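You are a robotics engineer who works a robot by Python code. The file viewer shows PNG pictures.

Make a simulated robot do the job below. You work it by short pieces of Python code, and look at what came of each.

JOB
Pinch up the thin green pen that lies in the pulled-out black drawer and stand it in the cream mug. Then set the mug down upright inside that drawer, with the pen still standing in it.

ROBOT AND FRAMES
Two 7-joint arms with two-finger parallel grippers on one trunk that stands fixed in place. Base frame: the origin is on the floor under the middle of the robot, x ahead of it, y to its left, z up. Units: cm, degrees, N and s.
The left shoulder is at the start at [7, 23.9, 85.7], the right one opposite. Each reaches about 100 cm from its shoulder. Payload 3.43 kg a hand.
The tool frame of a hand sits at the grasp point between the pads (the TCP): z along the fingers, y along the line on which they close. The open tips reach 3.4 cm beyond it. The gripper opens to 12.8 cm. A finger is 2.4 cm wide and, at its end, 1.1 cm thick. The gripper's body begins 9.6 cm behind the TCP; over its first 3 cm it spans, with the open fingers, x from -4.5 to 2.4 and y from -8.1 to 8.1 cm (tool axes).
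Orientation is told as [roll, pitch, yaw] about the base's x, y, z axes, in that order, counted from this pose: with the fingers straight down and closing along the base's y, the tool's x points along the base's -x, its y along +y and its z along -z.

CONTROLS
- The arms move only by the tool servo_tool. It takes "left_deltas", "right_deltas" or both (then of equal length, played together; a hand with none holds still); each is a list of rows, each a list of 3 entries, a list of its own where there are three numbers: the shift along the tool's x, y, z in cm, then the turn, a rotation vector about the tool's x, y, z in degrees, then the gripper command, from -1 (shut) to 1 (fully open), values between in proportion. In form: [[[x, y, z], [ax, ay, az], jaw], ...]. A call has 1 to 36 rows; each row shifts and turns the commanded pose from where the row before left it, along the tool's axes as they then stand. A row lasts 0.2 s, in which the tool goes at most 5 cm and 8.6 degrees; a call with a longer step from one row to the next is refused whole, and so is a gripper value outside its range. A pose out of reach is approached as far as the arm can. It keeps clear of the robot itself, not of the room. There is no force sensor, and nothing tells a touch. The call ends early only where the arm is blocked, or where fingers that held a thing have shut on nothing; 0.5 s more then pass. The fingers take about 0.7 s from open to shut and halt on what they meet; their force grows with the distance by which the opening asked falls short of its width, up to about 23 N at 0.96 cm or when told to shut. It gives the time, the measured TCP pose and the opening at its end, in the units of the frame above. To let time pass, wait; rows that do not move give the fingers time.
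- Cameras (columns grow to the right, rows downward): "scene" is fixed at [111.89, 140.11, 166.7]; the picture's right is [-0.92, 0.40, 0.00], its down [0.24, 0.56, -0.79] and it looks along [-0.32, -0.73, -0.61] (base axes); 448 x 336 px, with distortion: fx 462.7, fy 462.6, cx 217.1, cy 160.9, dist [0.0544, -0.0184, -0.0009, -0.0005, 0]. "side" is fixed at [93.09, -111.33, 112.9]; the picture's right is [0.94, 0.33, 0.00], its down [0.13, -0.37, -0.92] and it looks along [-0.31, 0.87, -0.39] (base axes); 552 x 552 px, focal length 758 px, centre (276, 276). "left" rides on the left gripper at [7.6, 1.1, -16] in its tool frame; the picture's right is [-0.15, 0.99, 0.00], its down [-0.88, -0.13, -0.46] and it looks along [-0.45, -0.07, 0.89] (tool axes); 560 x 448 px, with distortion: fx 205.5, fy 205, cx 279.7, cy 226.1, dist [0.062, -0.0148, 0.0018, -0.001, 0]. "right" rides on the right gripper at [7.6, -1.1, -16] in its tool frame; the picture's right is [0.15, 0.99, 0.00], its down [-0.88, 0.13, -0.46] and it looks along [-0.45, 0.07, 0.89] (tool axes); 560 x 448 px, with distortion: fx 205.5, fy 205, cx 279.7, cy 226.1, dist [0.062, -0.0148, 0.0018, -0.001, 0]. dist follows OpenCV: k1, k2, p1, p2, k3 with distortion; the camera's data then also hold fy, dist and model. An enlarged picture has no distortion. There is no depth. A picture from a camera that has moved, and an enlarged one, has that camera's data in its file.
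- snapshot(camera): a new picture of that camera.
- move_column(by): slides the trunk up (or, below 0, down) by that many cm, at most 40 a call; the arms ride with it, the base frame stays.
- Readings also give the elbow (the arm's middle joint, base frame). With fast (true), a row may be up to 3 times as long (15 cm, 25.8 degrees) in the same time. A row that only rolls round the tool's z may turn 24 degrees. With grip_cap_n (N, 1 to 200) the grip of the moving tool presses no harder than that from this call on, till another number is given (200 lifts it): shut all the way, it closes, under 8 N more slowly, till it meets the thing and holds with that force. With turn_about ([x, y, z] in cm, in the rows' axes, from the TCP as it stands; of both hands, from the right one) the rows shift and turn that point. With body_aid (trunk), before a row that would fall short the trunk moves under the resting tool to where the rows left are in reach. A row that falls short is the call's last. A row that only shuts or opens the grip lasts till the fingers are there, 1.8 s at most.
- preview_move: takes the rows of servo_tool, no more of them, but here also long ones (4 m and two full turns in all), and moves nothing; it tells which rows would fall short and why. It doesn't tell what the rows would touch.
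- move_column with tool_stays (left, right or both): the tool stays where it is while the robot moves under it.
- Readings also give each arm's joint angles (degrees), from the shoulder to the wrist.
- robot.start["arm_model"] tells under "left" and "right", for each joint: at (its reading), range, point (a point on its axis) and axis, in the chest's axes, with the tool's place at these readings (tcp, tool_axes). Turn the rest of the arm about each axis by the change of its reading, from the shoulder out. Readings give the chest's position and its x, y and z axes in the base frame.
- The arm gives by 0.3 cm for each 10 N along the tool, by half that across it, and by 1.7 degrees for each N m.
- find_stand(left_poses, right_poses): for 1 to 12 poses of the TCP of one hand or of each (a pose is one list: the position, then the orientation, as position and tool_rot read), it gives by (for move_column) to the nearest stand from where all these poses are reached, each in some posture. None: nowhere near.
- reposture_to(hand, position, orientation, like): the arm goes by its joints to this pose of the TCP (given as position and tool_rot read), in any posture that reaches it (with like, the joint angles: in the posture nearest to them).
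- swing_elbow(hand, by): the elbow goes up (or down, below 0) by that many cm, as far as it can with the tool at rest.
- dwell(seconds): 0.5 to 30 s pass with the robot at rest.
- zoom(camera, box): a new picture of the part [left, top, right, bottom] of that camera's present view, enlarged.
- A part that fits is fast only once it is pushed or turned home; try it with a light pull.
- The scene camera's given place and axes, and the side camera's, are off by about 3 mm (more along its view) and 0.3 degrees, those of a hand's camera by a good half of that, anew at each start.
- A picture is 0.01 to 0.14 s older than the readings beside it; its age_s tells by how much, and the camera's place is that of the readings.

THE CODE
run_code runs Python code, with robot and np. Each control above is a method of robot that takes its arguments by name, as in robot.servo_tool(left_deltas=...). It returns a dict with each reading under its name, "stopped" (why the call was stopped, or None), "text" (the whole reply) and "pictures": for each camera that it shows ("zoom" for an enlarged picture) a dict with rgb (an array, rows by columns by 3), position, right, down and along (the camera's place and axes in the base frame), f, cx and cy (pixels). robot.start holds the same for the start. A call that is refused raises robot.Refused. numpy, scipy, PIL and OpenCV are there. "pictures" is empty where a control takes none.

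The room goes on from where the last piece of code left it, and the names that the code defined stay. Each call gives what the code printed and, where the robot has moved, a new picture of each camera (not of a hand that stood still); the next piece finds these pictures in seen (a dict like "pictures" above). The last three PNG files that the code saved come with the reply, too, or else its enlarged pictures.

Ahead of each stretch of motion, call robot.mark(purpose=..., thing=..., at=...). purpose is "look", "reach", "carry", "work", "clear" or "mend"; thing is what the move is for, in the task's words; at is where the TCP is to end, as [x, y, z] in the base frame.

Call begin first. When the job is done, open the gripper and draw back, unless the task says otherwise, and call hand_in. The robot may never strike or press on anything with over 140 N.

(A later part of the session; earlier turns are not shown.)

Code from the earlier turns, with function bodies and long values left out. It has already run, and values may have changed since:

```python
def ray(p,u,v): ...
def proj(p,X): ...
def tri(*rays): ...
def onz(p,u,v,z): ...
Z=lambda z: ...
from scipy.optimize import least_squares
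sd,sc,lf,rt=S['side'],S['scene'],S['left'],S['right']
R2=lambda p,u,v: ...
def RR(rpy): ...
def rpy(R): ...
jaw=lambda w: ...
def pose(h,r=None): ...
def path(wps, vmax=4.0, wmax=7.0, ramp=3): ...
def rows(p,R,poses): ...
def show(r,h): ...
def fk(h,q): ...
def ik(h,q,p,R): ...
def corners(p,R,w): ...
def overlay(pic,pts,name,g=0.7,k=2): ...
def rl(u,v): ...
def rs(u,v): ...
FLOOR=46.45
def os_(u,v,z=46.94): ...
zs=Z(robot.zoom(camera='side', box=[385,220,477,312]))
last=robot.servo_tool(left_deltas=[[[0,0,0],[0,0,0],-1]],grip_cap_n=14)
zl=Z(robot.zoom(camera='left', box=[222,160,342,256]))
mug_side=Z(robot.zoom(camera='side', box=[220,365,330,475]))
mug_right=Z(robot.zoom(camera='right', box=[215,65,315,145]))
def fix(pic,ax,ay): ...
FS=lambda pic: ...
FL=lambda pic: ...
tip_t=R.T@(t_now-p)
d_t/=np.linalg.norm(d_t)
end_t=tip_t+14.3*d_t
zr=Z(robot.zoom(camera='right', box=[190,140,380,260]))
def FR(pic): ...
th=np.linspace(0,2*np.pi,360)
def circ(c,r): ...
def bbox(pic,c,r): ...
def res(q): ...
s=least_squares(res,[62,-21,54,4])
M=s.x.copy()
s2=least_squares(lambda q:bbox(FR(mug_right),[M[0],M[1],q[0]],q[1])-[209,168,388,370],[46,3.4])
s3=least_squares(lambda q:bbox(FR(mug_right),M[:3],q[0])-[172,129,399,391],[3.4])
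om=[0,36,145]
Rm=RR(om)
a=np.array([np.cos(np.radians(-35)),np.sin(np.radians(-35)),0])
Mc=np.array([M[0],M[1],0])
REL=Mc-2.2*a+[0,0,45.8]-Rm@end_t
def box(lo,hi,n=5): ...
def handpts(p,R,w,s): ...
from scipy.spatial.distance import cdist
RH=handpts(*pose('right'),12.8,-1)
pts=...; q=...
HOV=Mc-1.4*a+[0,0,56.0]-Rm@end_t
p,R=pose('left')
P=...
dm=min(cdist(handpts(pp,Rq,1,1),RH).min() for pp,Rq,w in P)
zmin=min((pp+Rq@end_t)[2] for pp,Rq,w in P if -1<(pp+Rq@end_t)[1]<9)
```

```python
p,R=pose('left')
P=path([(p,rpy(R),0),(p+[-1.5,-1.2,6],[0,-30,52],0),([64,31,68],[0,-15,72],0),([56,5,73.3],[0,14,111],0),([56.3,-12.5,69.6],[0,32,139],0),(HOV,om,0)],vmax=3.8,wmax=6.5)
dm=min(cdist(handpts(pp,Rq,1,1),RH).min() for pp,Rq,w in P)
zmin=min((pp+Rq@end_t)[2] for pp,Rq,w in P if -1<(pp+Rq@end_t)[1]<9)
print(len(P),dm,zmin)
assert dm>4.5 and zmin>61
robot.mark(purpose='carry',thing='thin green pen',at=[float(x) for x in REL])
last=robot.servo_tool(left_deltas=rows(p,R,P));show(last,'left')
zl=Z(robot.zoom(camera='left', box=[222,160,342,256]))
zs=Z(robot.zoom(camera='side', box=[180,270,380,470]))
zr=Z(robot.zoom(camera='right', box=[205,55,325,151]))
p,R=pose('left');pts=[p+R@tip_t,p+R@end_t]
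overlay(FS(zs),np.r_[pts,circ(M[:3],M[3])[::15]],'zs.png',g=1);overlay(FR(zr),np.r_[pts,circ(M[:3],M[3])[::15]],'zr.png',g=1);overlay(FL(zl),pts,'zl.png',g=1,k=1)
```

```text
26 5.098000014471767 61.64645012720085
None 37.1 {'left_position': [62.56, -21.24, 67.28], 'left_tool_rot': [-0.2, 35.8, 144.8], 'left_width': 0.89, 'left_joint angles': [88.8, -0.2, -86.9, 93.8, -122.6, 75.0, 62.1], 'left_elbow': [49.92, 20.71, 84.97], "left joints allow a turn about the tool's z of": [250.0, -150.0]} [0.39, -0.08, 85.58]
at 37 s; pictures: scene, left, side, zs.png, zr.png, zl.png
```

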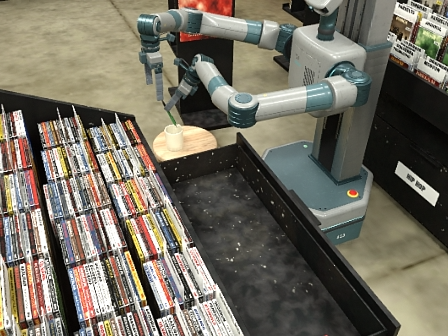

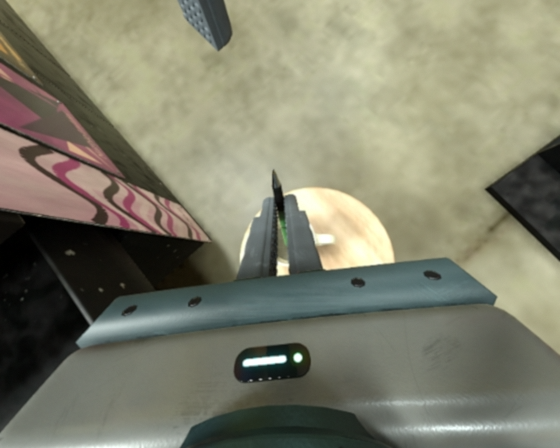

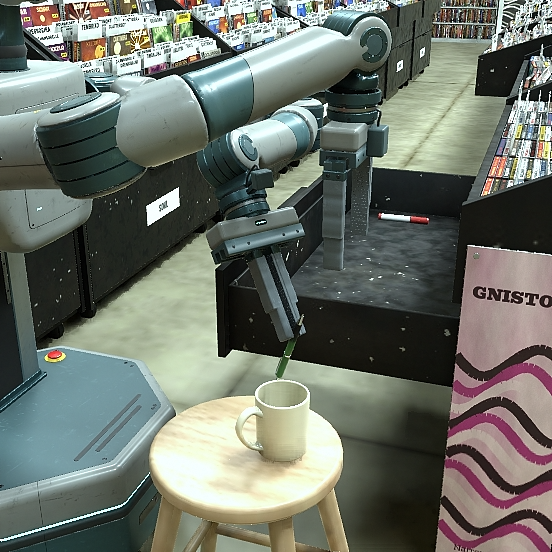

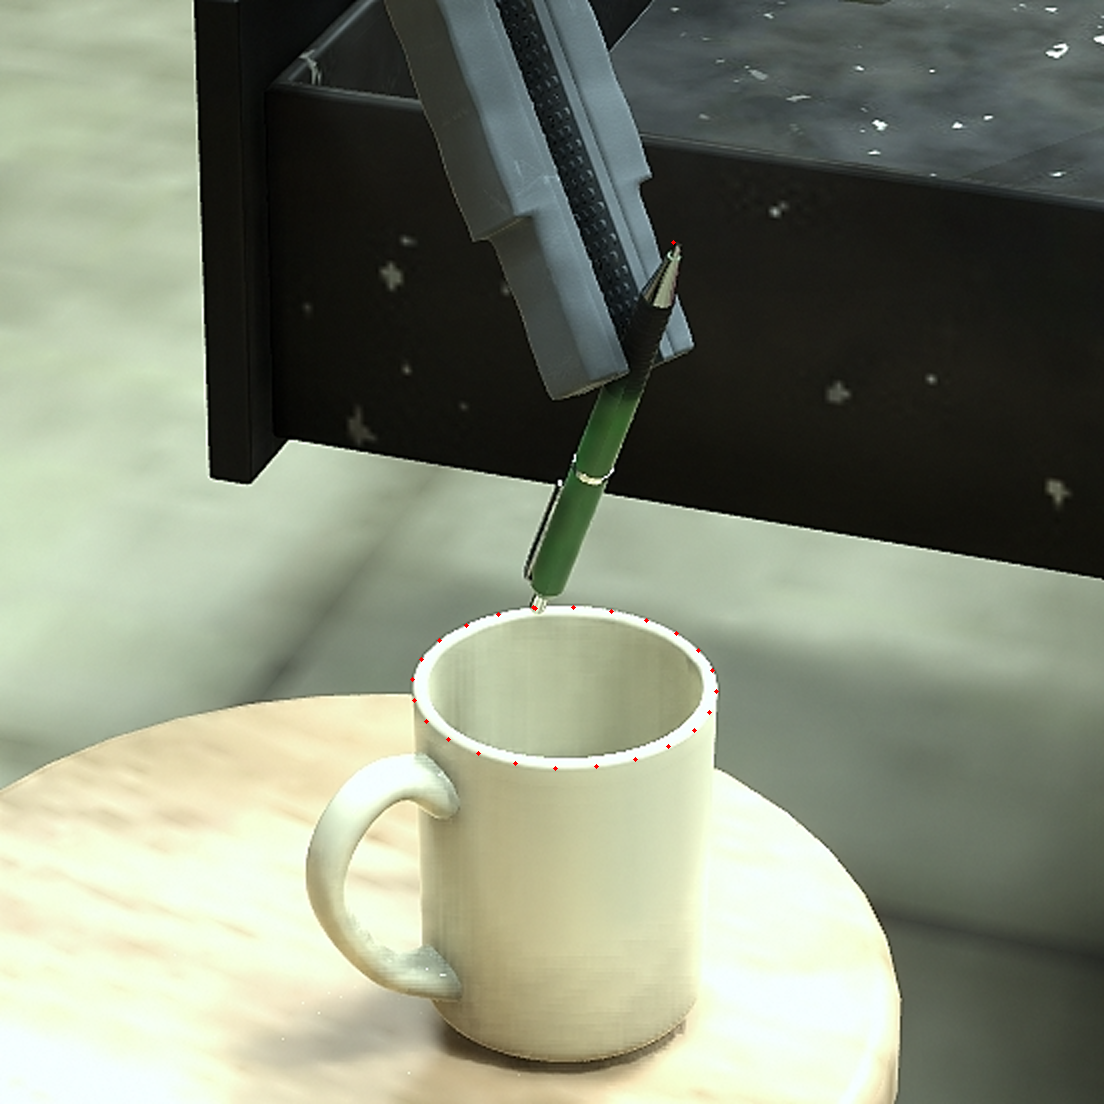

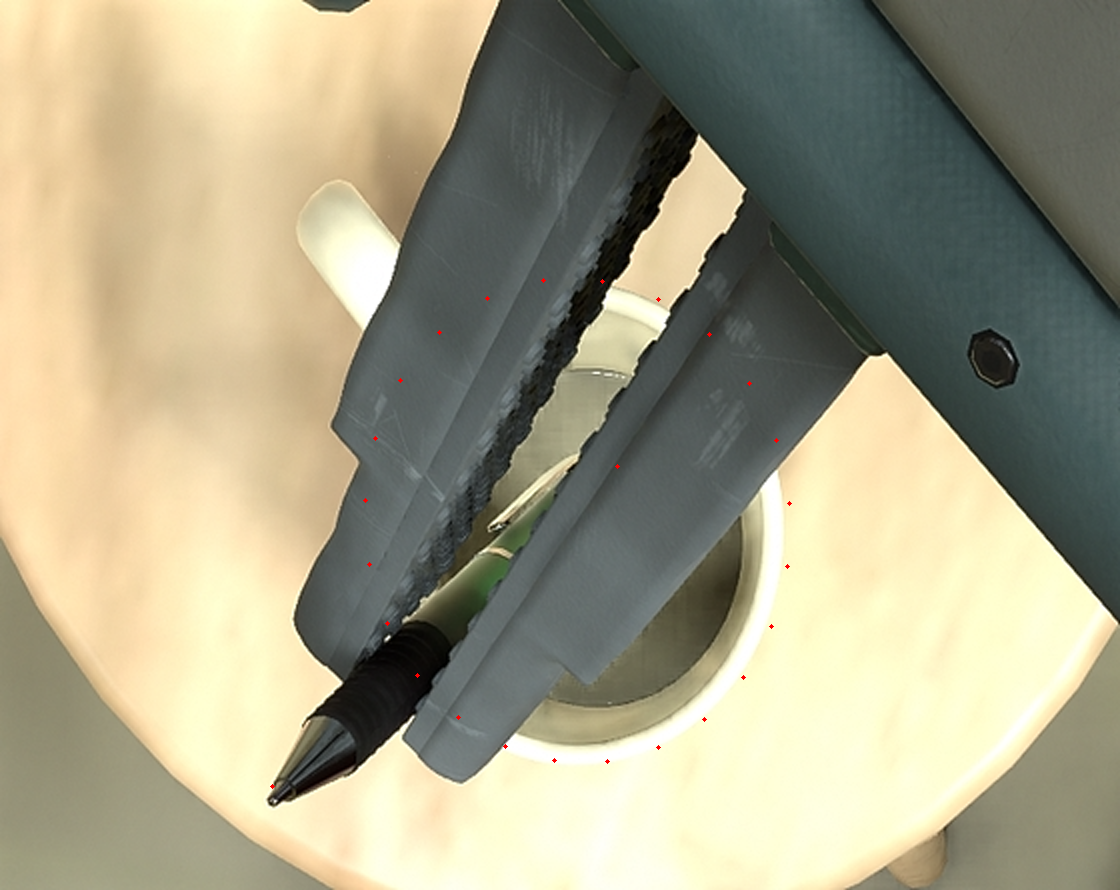

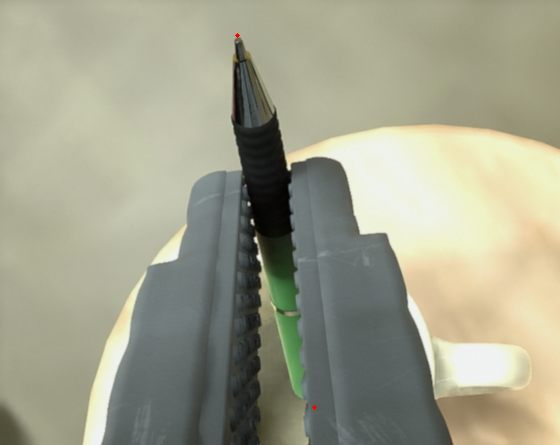

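```python
p,R=pose('left')
P=path([(p,rpy(R),0),(REL,om,0)],vmax=2.2);print(len(P))
robot.mark(purpose='carry',thing='thin green pen',at=[float(x) for x in REL])
last=robot.servo_tool(left_deltas=rows(p,R,P));show(last,'left')
zl=Z(robot.zoom(camera='left', box=[200,150,380,294]))
zs=Z(robot.zoom(camera='side', box=[205,325,355,475]))
zr=Z(robot.zoom(camera='right', box=[205,55,325,151]))
p,R=pose('left');pts=[p+R@tip_t,p+R@end_t];print(pts)
overlay(FS(zs),np.r_[pts,circ(M[:3],M[3])[::15]],'zs.png',g=1,k=1);overlay(FR(zr),np.r_[pts,circ(M[:3],M[3])[::15]],'zr.png',g=1,k=1);overlay(FL(zl),np.r_[pts,circ(M[:3],M[3])[::15]],'zl.png',g=1,k=1)
```

```text
7
None 39.5 {'left_position': [61.65, -20.28, 57.02], 'left_tool_rot': [-0.2, 35.8, 144.8], 'left_width': 0.89, 'left_joint angles': [80.6, 1.0, -93.3, 94.7, -132.3, 70.4, 65.6], 'left_elbow': [49.16, 21.45, 78.55], "left joints allow a turn about the tool's z of": [210.0, -140.0]} [0.41, -0.02, 85.69]
[array([ 65.02, -22.65,  58.72]), array([ 60.23, -19.24,  45.68])]
at 40 s; pictures: scene, left, side, zs.png, zr.png, zl.png
```

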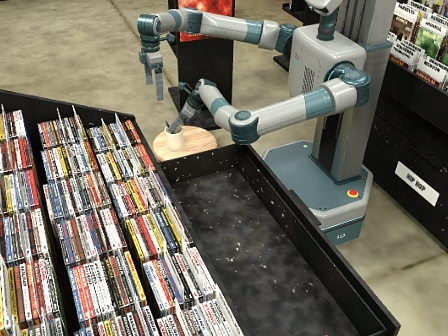

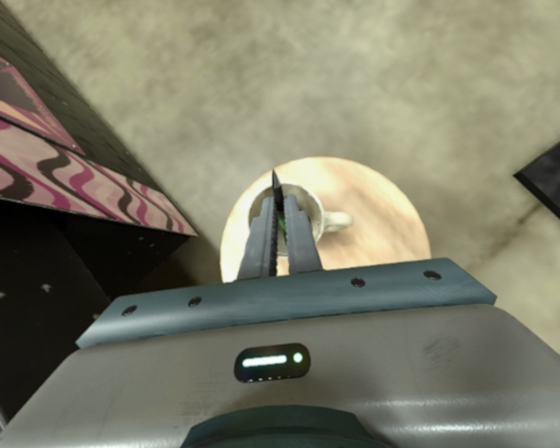

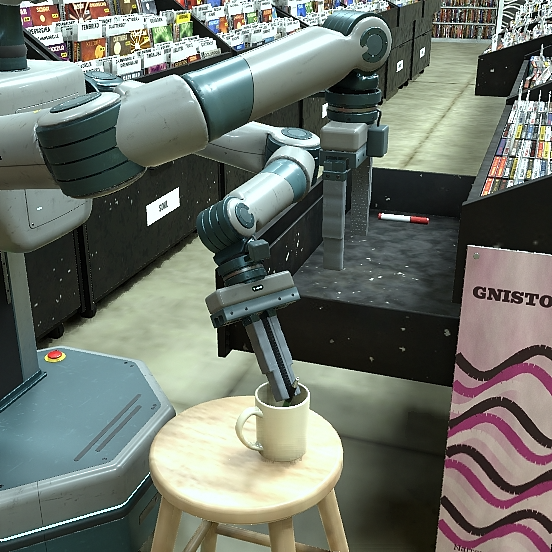

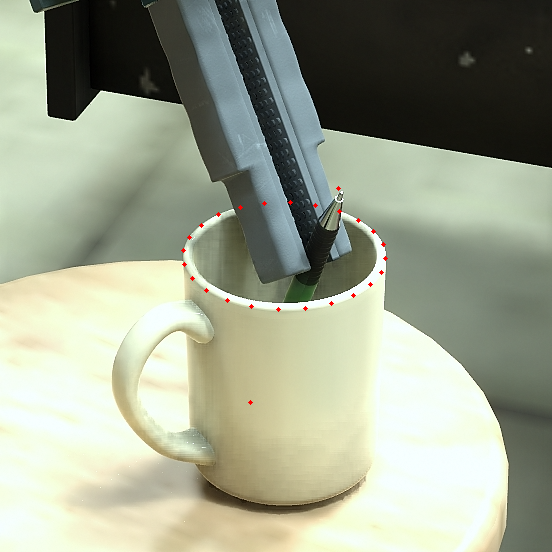

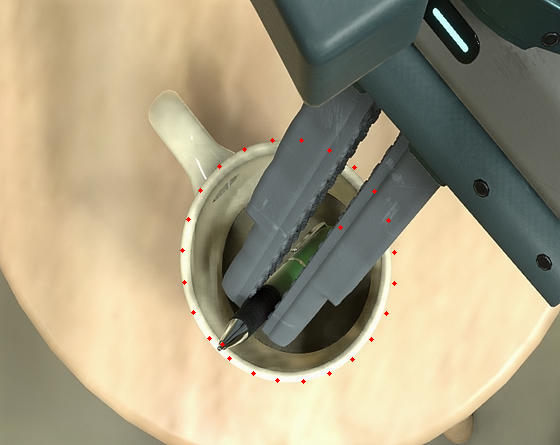

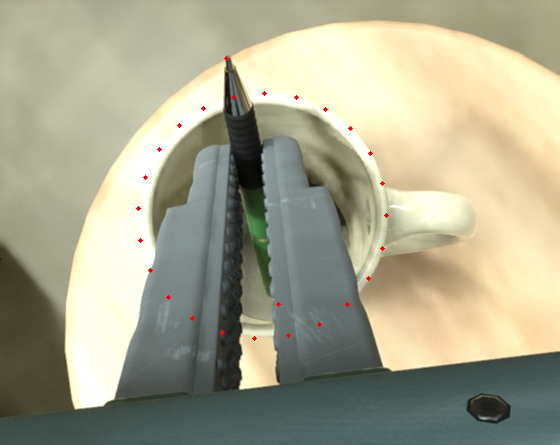

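```python
PARK=np.array([58,42,78.])
robot.mark(purpose='clear',thing='thin green pen',at=[float(x) for x in PARK])
last=robot.servo_tool(left_deltas=[[[0,0,0],[0,0,0],jaw(2.2)]]);show(last,'left')
zs=Z(robot.zoom(camera='side', box=[205,325,355,475]))
zr=Z(robot.zoom(camera='right', box=[205,55,325,151]))
p,R=pose('left')
P=path([(p,rpy(R),2.2),(p-2.5*a+[0,0,5],om,2.2),([56,-9,68.5],om,2.2),([56,10,74],om,2.2),(PARK,om,2.2)],vmax=4.4)
print(len(P),min(cdist(handpts(pp,Rq,1,1),RH).min() for pp,Rq,w in P))
q=last['left_joint angles']
for pp,Rq,w in P:
    q=ik('left',q,pp,Rq);pts=fk('left',q)[2];print(pp,'elbow',pts[3],q.round())
print(robot.preview_move(left_deltas=rows(p,R,P))['text'])
```

```text
None 40.3 {'left_position': [61.62, -20.29, 56.97], 'left_tool_rot': [0.3, 35.9, 145.2], 'left_width': 2.19, 'left_joint angles': [80.5, 1.1, -93.2, 94.8, -132.3, 70.1, 65.6], 'left_elbow': [49.31, 21.63, 78.26], "left joints allow a turn about the tool's z of": [210.0, -140.0]} [0.41, -0.02, 85.68]
19 8.953881802171349
[ 61.12 -20.11  58.25] elbow [49.24 21.63 79.01] [  81.    1.  -93.   96. -131.   71.   66.]
[ 60.13 -19.42  60.72] elbow [49.48 22.34 80.52] [  83.    2.  -91.   99. -130.   73.   67.]
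[ 58.52 -17.31  63.85] elbow [49.69 24.35 82.47] [  86.    5.  -90.  105. -127.   77.   68.]
[ 57.06 -14.13  66.05] elbow [49.64 27.38 83.86] [  87.    9.  -88.  111. -125.   79.   70.]
[ 56.12 -10.52  67.83] elbow [49.24 30.89 85.02] [  89.   14.  -87.  117. -123.   80.   70.]
[56.   -6.71 69.43] elbow [48.42 34.75 86.04] [  90.   19.  -85.  121. -121.   80.   69.]
[56.   -2.8  70.81] elbow [47.15 38.73 86.86] [  91.   25.  -84.  124. -118.   80.   67.]
[56.    1.17 72.  ] elbow [45.42 42.73 87.48] [  92.   30.  -83.  127. -116.   79.   64.]
[56.    5.18 73.01] elbow [43.22 46.65 87.9 ] [  93.   36.  -82.  129. -113.   77.   60.]
[56.    9.24 73.86] elbow [40.57 50.41 88.13] [  93.   42.  -81.  130. -110.   76.   55.]
[56.03 13.31 74.59] elbow [37.53 53.86 88.2 ] [  94.   49.  -80.  131. -107.   74.   50.]
[56.14 17.39 75.3 ] elbow [34.27 56.87 88.17] [  94.   54.  -79.  130. -103.   73.   44.]
[56.33 21.48 75.96] elbow [30.94 59.39 88.06] [ 94.  60. -78. 129. -99.  71.  37.]
[56.57 25.57 76.56] elbow [27.71 61.39 87.89] [ 94.  65. -77. 127. -96.  71.  30.]
[56.88 29.66 77.08] elbow [24.73 62.9  87.69] [ 94.  69. -76. 124. -92.  70.  22.]
[57.22 33.77 77.5 ] elbow [22.12 64.01 87.49] [ 94.  73. -76. 121. -88.  70.  14.]
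[57.6  37.88 77.82] elbow [19.93 64.78 87.3 ] [ 94.  76. -75. 117. -85.  70.   7.]
[57.86 40.63 77.95] elbow [18.72 65.15 87.2 ] [ 93.  78. -75. 113. -83.  70.   2.]
[58. 42. 78.] elbow [18.2  65.3  87.15] [ 93.  79. -75. 112. -82.  70.  -1.]
every row is in reach
at 41 s; pictures: scene, left, side, 048_zoom.png, 049_zoom.png
```

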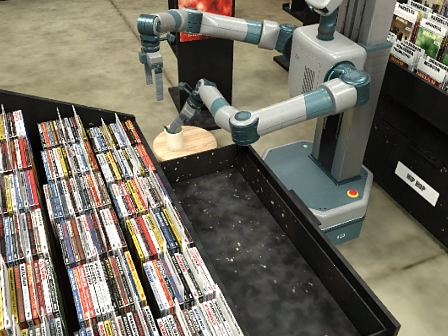

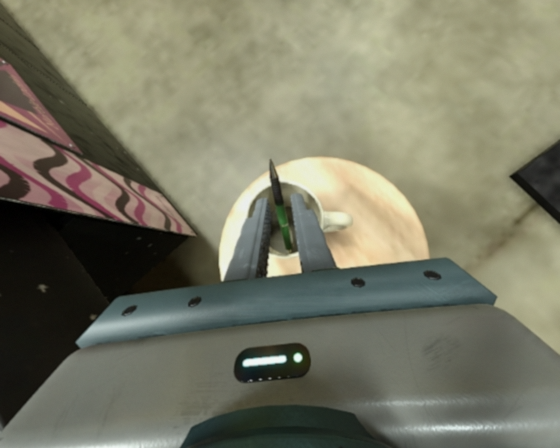

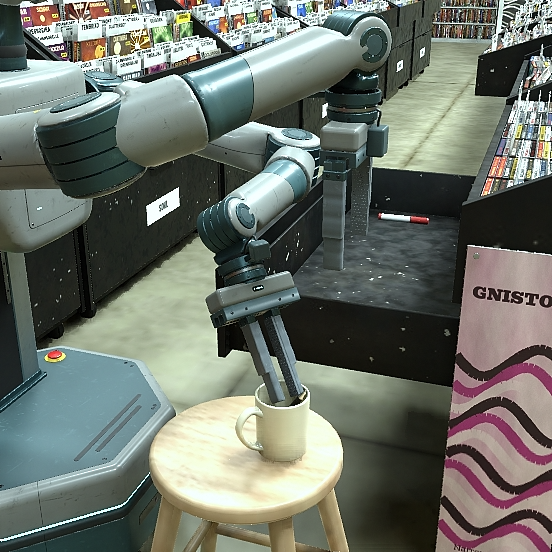

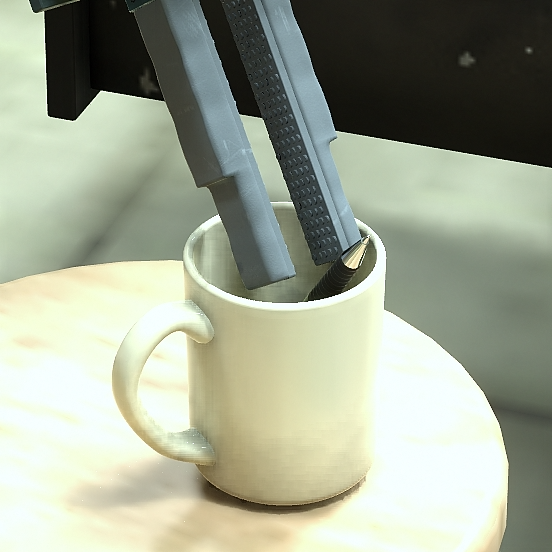

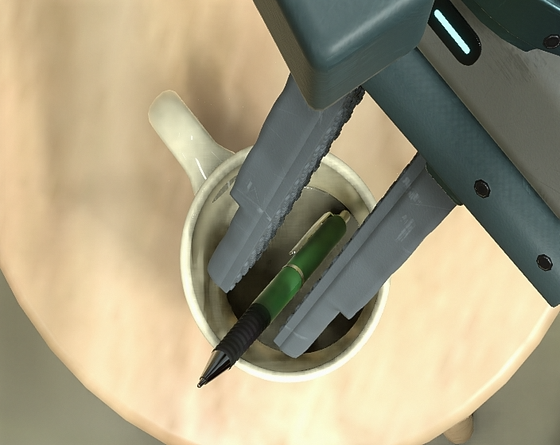

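```python
robot.mark(purpose='clear',thing='thin green pen',at=[float(x) for x in PARK])
last=robot.servo_tool(left_deltas=rows(p,R,P));show(last,'left');show(last,'right')
zs=Z(robot.zoom(camera='side', box=[205,325,355,475]))
zr=Z(robot.zoom(camera='right', box=[205,55,325,151]))
overlay(FS(zs),circ(M[:3],M[3])[::15],'zs.png',g=1,k=1);overlay(FR(zr),circ(M[:3],M[3])[::15],'zr.png',g=1,k=1)
```

```text
None 46.2 {'left_position': [58.01, 41.94, 78.21], 'left_tool_rot': [-0.2, 36.2, 144.8], 'left_width': 2.19, 'left_joint angles': [92.1, 79.2, -73.0, 113.0, -82.3, 71.0, -0.1], 'left_elbow': [18.03, 65.42, 86.99], "left joints allow a turn about the tool's z of": [170.0, -170.0]} [0.28, 0.11, 85.53]
None 46.2 {'right_position': [70.23, -17.45, 79.98], 'right_tool_rot': [0.0, 0.0, 0.0], 'right_width': 12.77, 'right_joint angles': [101.4, 25.6, -81.0, 73.0, -84.2, 106.2, -131.0], 'right_elbow': [46.21, -39.54, 93.93]} [0.28, 0.11, 85.53]
at 46 s; pictures: scene, left, side, zs.png, zr.png
```

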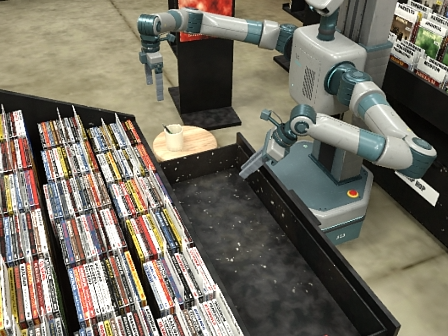

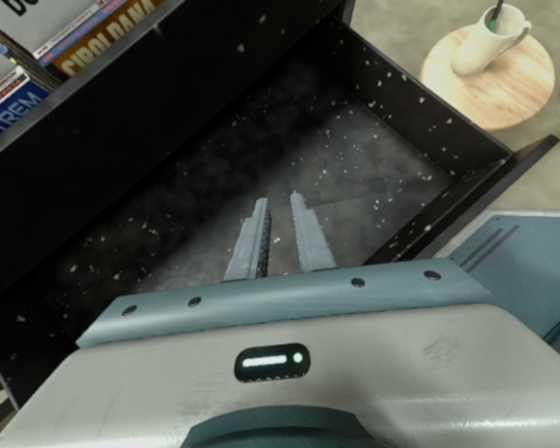

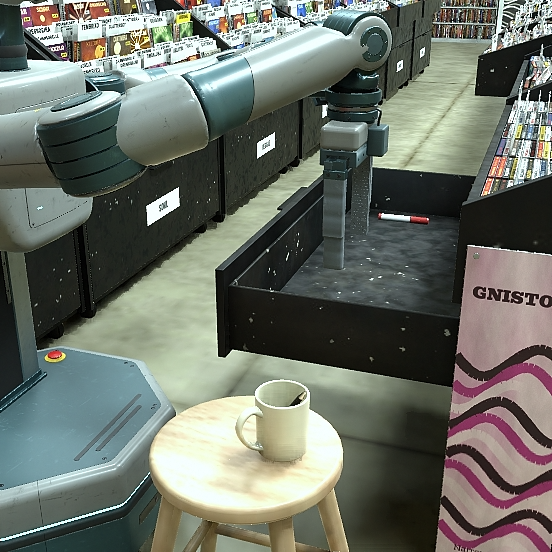

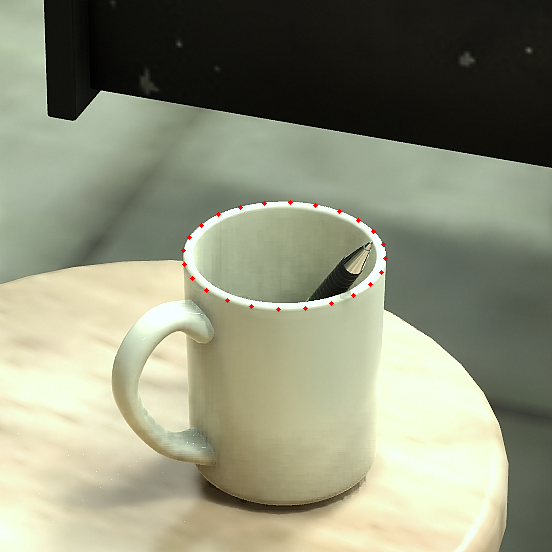

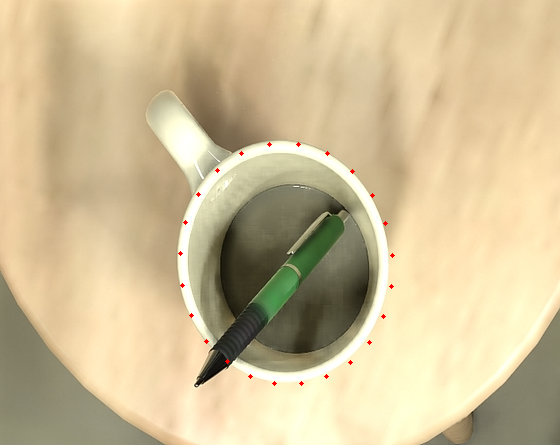

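```python
ptip=tri(ray(FS(zs),371,242),ray(FR(zr),196,386));print(ptip)
MG=np.array([62.22,-20.98,51.5]);orr=[0,0,4]
PL=np.array([61.5,19.5,51.5+FLOOR-44.75])
p,R=pose('right')
P=path([(p,rpy(R),12.8),(MG+[0.6,0.3,13],orr,12.8),(MG+[0,0,8],orr,12.8)],vmax=3.8)
P3=path([(MG,orr,0),(MG+[0,0.5,7],orr,0),([62,-6,70],orr,0),([61.7,11,70],orr,0),(PL+[0,0,7],orr,0),(PL,orr,0)])
q=last['right_joint angles'];LH=handpts(*pose('left'),2.2,1)
for pp,Rq,w in P+[(MG,RR(orr),0)]+P3:
    q=ik('right',q,pp,Rq);pts=fk('right',q)[2];print(pp,'elbow',pts[3],q.round(),'%.1f'%cdist(handpts(pp,Rq,12.8,-1),LH).min())
t=robot.preview_move(right_deltas=rows(p,R,P+[(MG,RR(orr),12.8)]+P3))['text'];print(t)
assert t.startswith('every row')
robot.mark(purpose='reach',thing='cream mug',at=[float(x) for x in MG])
last=robot.servo_tool(right_deltas=rows(p,R,P));show(last,'right')
zs=Z(robot.zoom(camera='side', box=[205,325,355,475]))
zr=Z(robot.zoom(camera='right', box=[170,80,380,248]))
overlay(FS(zs),circ(M[:3],M[3])[::15],'zs.png',g=1,k=1);overlay(FR(zr),circ(M[:3],M[3])[::15],'zr.png',g=1,k=2)
```

```text
(array([ 66.6 , -23.54,  57.15]), [0.05, 0.05])
[ 69.47 -17.77  79.03] elbow [ 45.9  -40.18  93.36] [ 100.   26.  -81.   74.  -84.  105. -131.] 48.7
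[ 68.04 -18.39  77.04] elbow [ 45.34 -41.97  92.12] [  99.   29.  -81.   80.  -85.  104. -130.] 49.1
[ 66.13 -19.21  73.88] elbow [ 44.5  -44.18  90.25] [  96.   32.  -82.   86.  -85.  102. -128.] 49.6
[ 64.55 -19.89  70.51] elbow [ 43.72 -45.9   88.36] [  94.   35.  -82.   91.  -87.  100. -126.] 50.2
[ 63.37 -20.42  66.95] elbow [ 43.05 -47.14  86.44] [  91.   37.  -83.   95.  -89.   97. -126.] 50.5
[ 62.61 -20.78  63.26] elbow [ 42.54 -47.89  84.51] [  88.   38.  -85.   97.  -91.   94. -125.] 50.8
[ 62.31 -20.93  60.76] elbow [ 42.3  -48.17  83.22] [  86.   39.  -85.   98.  -93.   92. -125.] 51.0
[ 62.22 -20.98  59.5 ] elbow [ 42.2  -48.23  82.58] [  85.   39.  -86.   98.  -94.   91. -125.] 51.0
[ 62.22 -20.98  51.5 ] elbow [ 41.91 -47.8   78.51] [  78.   38.  -89.   96. -100.   85. -126.] 51.7
[ 62.22 -20.96  52.76] elbow [ 41.96 -47.9   79.15] [  79.   38.  -88.   96.  -99.   86. -125.] 51.5
[ 62.22 -20.83  55.28] elbow [ 42.12 -47.98  80.42] [  81.   38.  -87.   97.  -97.   88. -125.] 51.1
[ 62.22 -20.37  59.04] elbow [ 42.46 -47.81  82.31] [  84.   38.  -86.   98.  -94.   91. -124.] 50.4
[ 62.2  -18.66  62.39] elbow [ 43.33 -46.65  84.01] [  87.   36.  -85.   98.  -92.   94. -122.] 48.7
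[ 62.16 -16.09  65.17] elbow [ 44.48 -44.74  85.48] [  89.   33.  -84.   97.  -90.   96. -120.] 46.1
[ 62.11 -13.08  67.46] elbow [ 45.69 -42.34  86.78] [  91.   30.  -83.   96.  -88.   97. -118.] 43.1
[62.06 -9.73 69.19] elbow [ 46.86 -39.53  87.86] [  93.   26.  -83.   94.  -87.   98. -115.] 39.8
[62.   -6.05 70.  ] elbow [ 47.91 -36.36  88.47] [  93.   21.  -83.   91.  -87.   98. -113.] 36.2
[61.94 -2.26 70.  ] elbow [ 48.76 -33.01  88.63] [  94.   16.  -83.   88.  -87.   98. -112.] 32.4
[61.87  1.52 70.  ] elbow [ 49.35 -29.52  88.8 ] [  94.   12.  -83.   85.  -87.   98. -110.] 28.6
[61.81  5.31 70.  ] elbow [ 49.65 -25.9   88.97] [  94.    7.  -83.   81.  -87.   98. -110.] 24.8
[61.74  9.09 70.  ] elbow [ 49.64 -22.17  89.14] [  94.    2.  -84.   76.  -88.   97. -110.] 21.1
[61.66 12.81 69.54] elbow [ 49.32 -18.41  89.03] [  94.   -3.  -84.   71.  -88.   97. -110.] 17.4
[61.59 15.82 67.28] elbow [ 48.89 -15.37  87.82] [  93.   -7.  -85.   66.  -90.   95. -111.] 14.3
[61.53 18.13 64.29] elbow [ 48.38 -12.98  86.15] [  90.  -11.  -87.   62.  -91.   93. -111.] 11.9
[61.5  19.46 60.77] elbow [ 47.94 -11.51  84.14] [  88.  -13.  -88.   59.  -93.   91. -112.] 10.6
[61.5  19.5  56.99] elbow [ 47.75 -11.37  81.95] [  85.  -13.  -90.   59.  -95.   88. -112.] 11.0
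[61.5  19.5  54.46] elbow [ 47.54 -11.21  80.49] [  83.  -13.  -91.   58.  -96.   86. -113.] 12.0
[61.5 19.5 53.2] elbow [ 47.41 -11.1   79.76] [  82.  -13.  -92.   57.  -97.   86. -113.] 12.7
every row is in reach
None 51.8 {'right_position': [62.28, -20.96, 59.43], 'right_tool_rot': [0.0, 0.0, 4.0], 'right_width': 12.77, 'right_joint angles': [87.0, 39.3, -89.2, 99.1, -92.7, 89.1, -124.0], 'right_elbow': [42.28, -48.38, 83.9], "right joints allow a turn about the tool's z of": [290.0, -40.0]} [0.26, 0.08, 85.51]
at 52 s; pictures: scene, right, side, zs.png, zr.png
```

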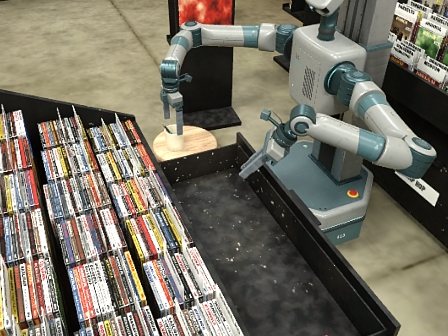

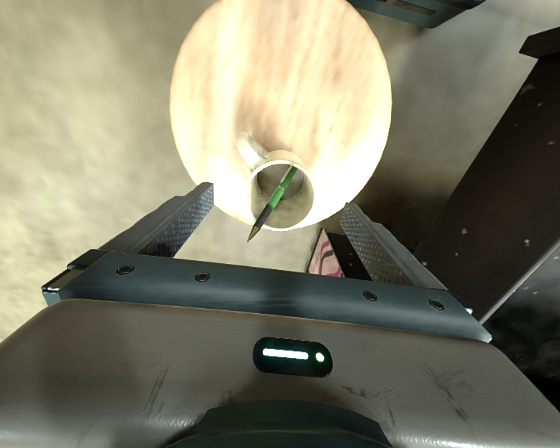

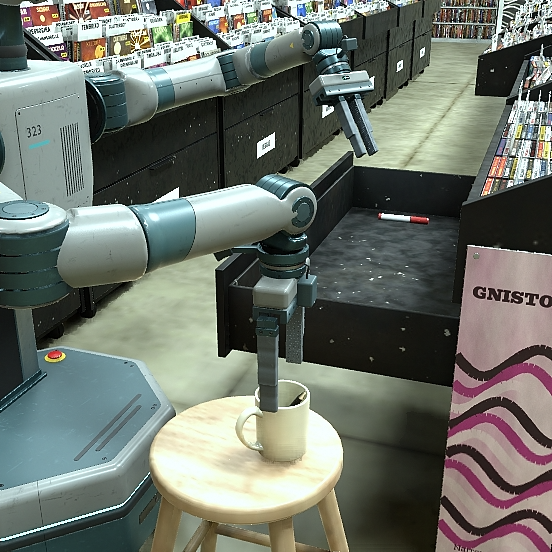

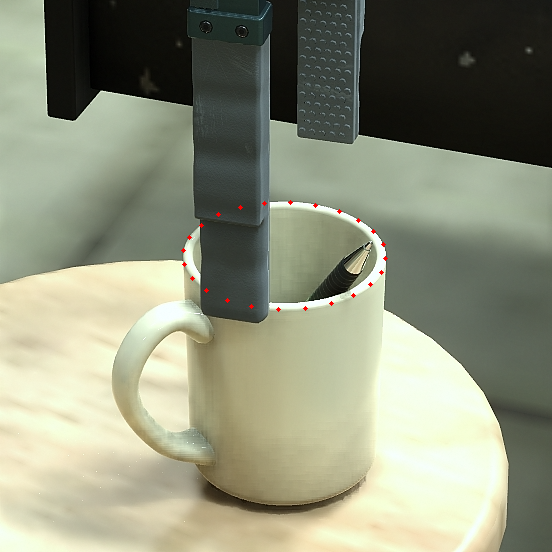

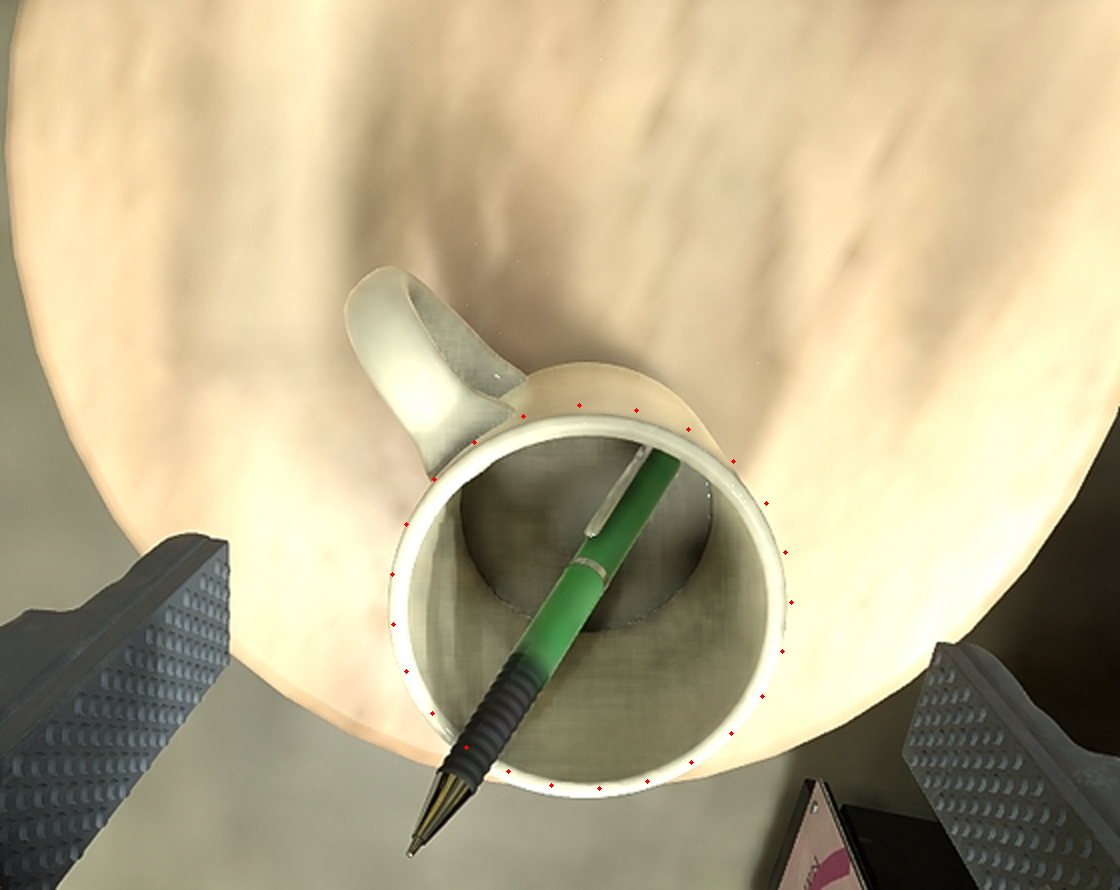

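```python
MG=np.array([62.33,-20.97,51.5])
p,R=pose('right')
P=path([(p,rpy(R),12.8),(MG,orr,10.5)],vmax=2.4)
robot.mark(purpose='reach',thing='cream mug',at=[float(x) for x in MG])
last=robot.servo_tool(right_deltas=rows(p,R,P));show(last,'right')
zs=Z(robot.zoom(camera='side', box=[205,325,355,475]))
zr=Z(robot.zoom(camera='right', box=[170,120,400,304]))
overlay(FS(zs),circ(M[:3],M[3])[::15],'zs.png',g=1,k=1);overlay(FR(zr),circ(M[:3],M[3])[::15],'zr.png',g=1,k=1)
```

```text
None 53.9 {'right_position': [62.15, -20.94, 51.52], 'right_tool_rot': [-0.2, 0.3, 4.0], 'right_width': 10.64, 'right_joint angles': [81.3, 38.5, -92.8, 97.1, -97.9, 82.8, -124.7], 'right_elbow': [42.08, -48.19, 79.78], "right joints allow a turn about the tool's z of": [300.0, -40.0]} [0.26, 0.08, 85.56]
at 54 s; pictures: scene, right, side, zs.png, zr.png
```

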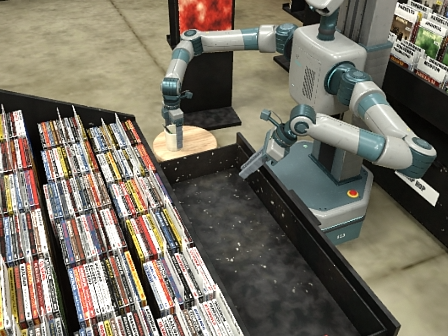

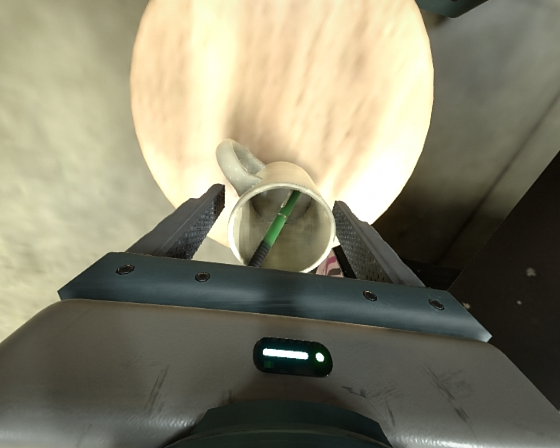

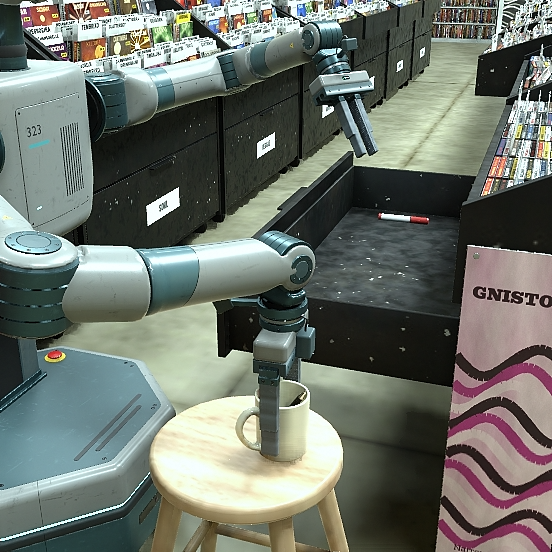

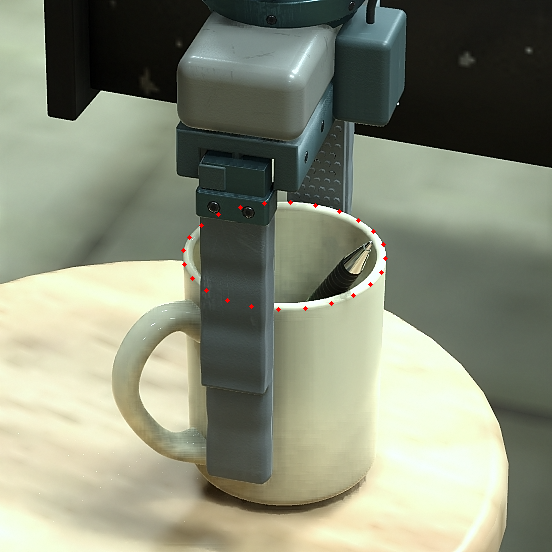

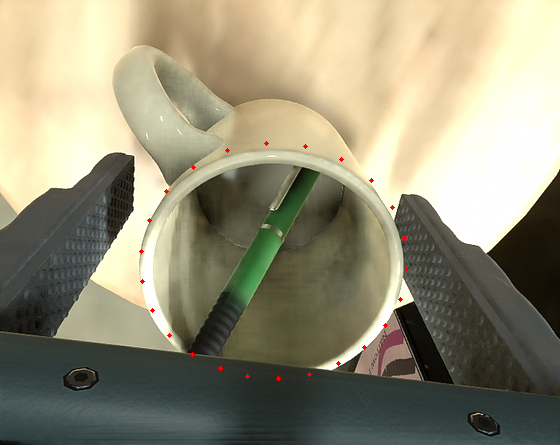

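```python
robot.mark(purpose='reach',thing='cream mug',at=[float(x) for x in MG])
last=robot.servo_tool(right_deltas=[[[0,0,0],[0,0,0],-1]],grip_cap_n=20);show(last,'right')
grasp_pose=pose('right')
zs=Z(robot.zoom(camera='side', box=[205,325,355,475]))
zr_grip=Z(robot.zoom(camera='right', box=[170,120,400,304]))
```

```text
None 55.7 {'right_position': [62.15, -20.95, 51.48], 'right_tool_rot': [0.1, 0.2, 3.9], 'right_width': 7.91, 'right_joint angles': [81.1, 38.7, -92.7, 97.1, -97.8, 82.6, -124.8], 'right_elbow': [42.02, -48.03, 80.11], "right joints allow a turn about the tool's z of": [300.0, -40.0]} [0.26, 0.09, 85.56]
at 56 s; pictures: scene, right, side, 066_zoom.png, 067_zoom.png
```

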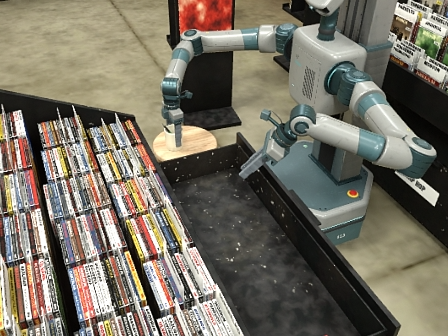

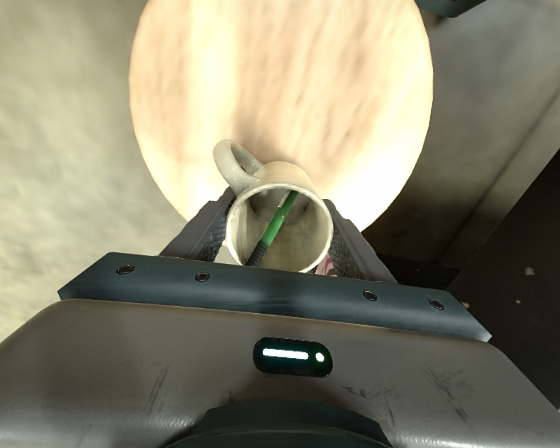

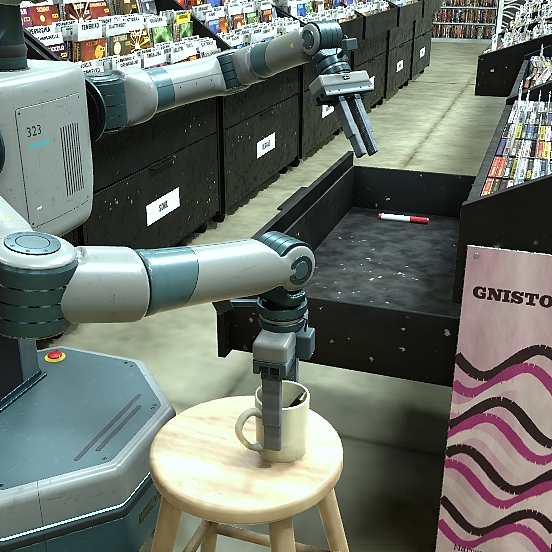

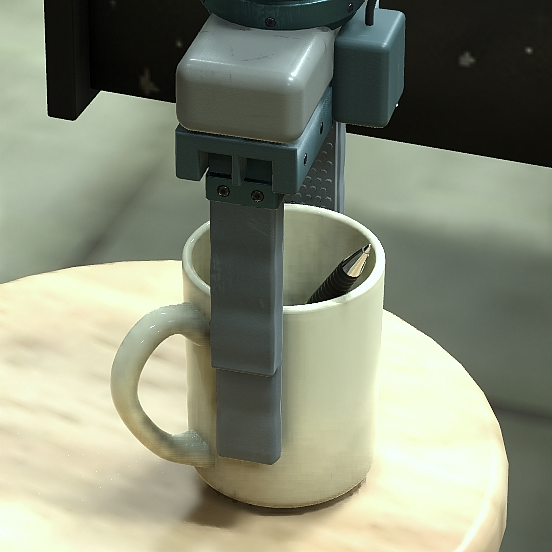

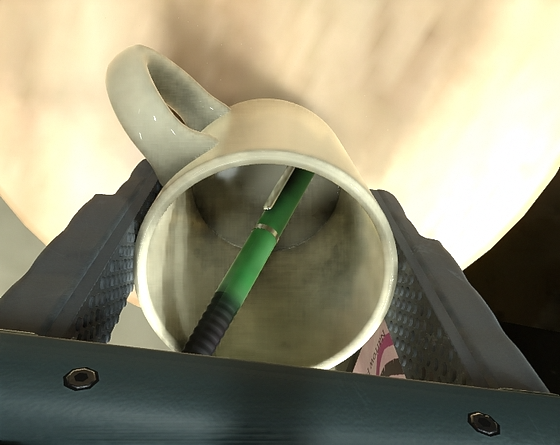

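```python
p,R=pose('right');o=rpy(R)
PL=np.array([62,20,p[2]+FLOOR-44.75]);print(PL)
P=path([(p,o,0),(p+[0,0.5,7],o,0),([62,-6,69.8],o,0),([62,11,69.8],o,0),(PL+[0,-0.4,8],o,0),(PL+[0,0,1.5],o,0)],vmax=3.2,ramp=4);print(len(P))
robot.mark(purpose='carry',thing='cream mug',at=[float(x) for x in PL])
last=robot.servo_tool(right_deltas=rows(p,R,P));show(last,'right')
L=robot.snapshot(camera='left')['pictures']['left'];u,v=proj(L,[[62,20,51]])[0];print(u,v)
zl=Z(robot.zoom(camera='left', box=[int(u-60),int(v-48),int(u+60),int(v+48)]));lbox=[int(u-60),int(v-48),int(u+60),int(v+48)]
u,v=proj(sc,[[62,20,51]])[0];sbox=[int(u-40),int(v-30),int(u+40),int(v+30)]
zc=Z(robot.zoom(camera='scene', box=sbox))
zr=Z(robot.zoom(camera='right', box=[170,120,400,304]))
```

```text
[62.   20.   53.18]
23
None 61.2 {'right_position': [61.76, 19.99, 54.88], 'right_tool_rot': [0.2, 0.2, 3.9], 'right_width': 7.91, 'right_joint angles': [84.9, -13.3, -93.7, 57.8, -92.8, 84.9, -112.6], 'right_elbow': [47.6, -10.89, 82.18], "right joints allow a turn about the tool's z of": [280.0, -50.0]} [0.33, 0.15, 85.63]
351.4784260683051 163.93242002043326
at 62 s; pictures: scene, right, side, 071_zoom.png, 072_zoom.png, 073_zoom.png
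```

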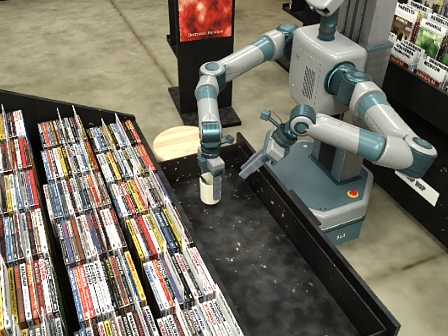

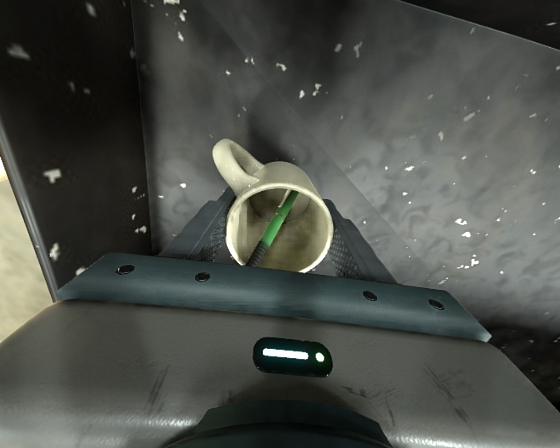

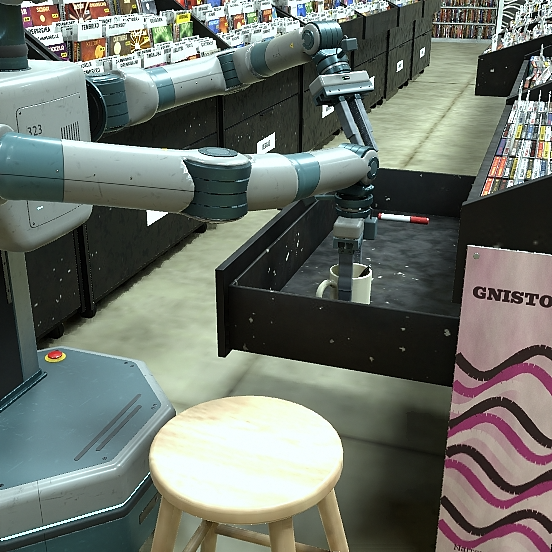

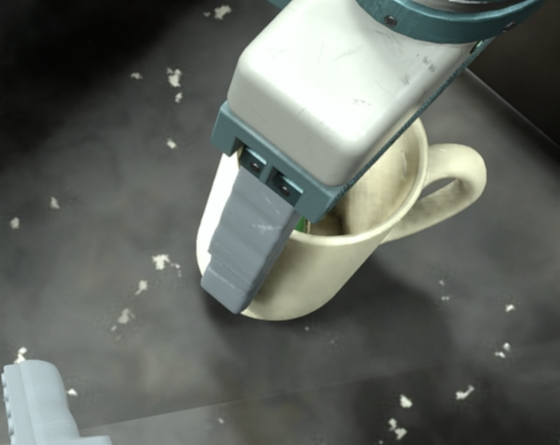

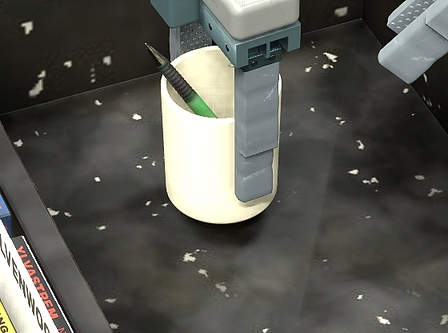

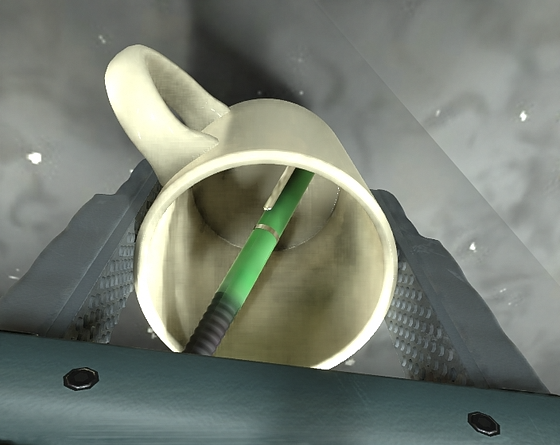

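```python
p,R=pose('right')
PL=np.array([p[0],p[1],53.05])
P=path([(p,rpy(R),0),(PL,rpy(R),0)],vmax=0.6,ramp=2)
robot.mark(purpose='carry',thing='cream mug',at=[float(x) for x in PL])
last=robot.servo_tool(right_deltas=rows(p,R,P));show(last,'right')
zr0=zr
zl=Z(robot.zoom(camera='left', box=lbox))
zc=Z(robot.zoom(camera='scene', box=sbox))
zr=Z(robot.zoom(camera='right', box=[170,120,400,304]))
```

```text
None 63.0 {'right_position': [61.99, 20.04, 53.0], 'right_tool_rot': [0.1, 0.1, 4.0], 'right_width': 7.91, 'right_joint angles': [83.5, -13.6, -94.6, 56.8, -93.6, 83.7, -113.2], 'right_elbow': [47.6, -10.73, 80.89], "right joints allow a turn about the tool's z of": [290.0, -50.0]} [0.31, 0.15, 85.64]
at 64 s; pictures: scene, right, side, 076_zoom.png, 077_zoom.png, 078_zoom.png
```

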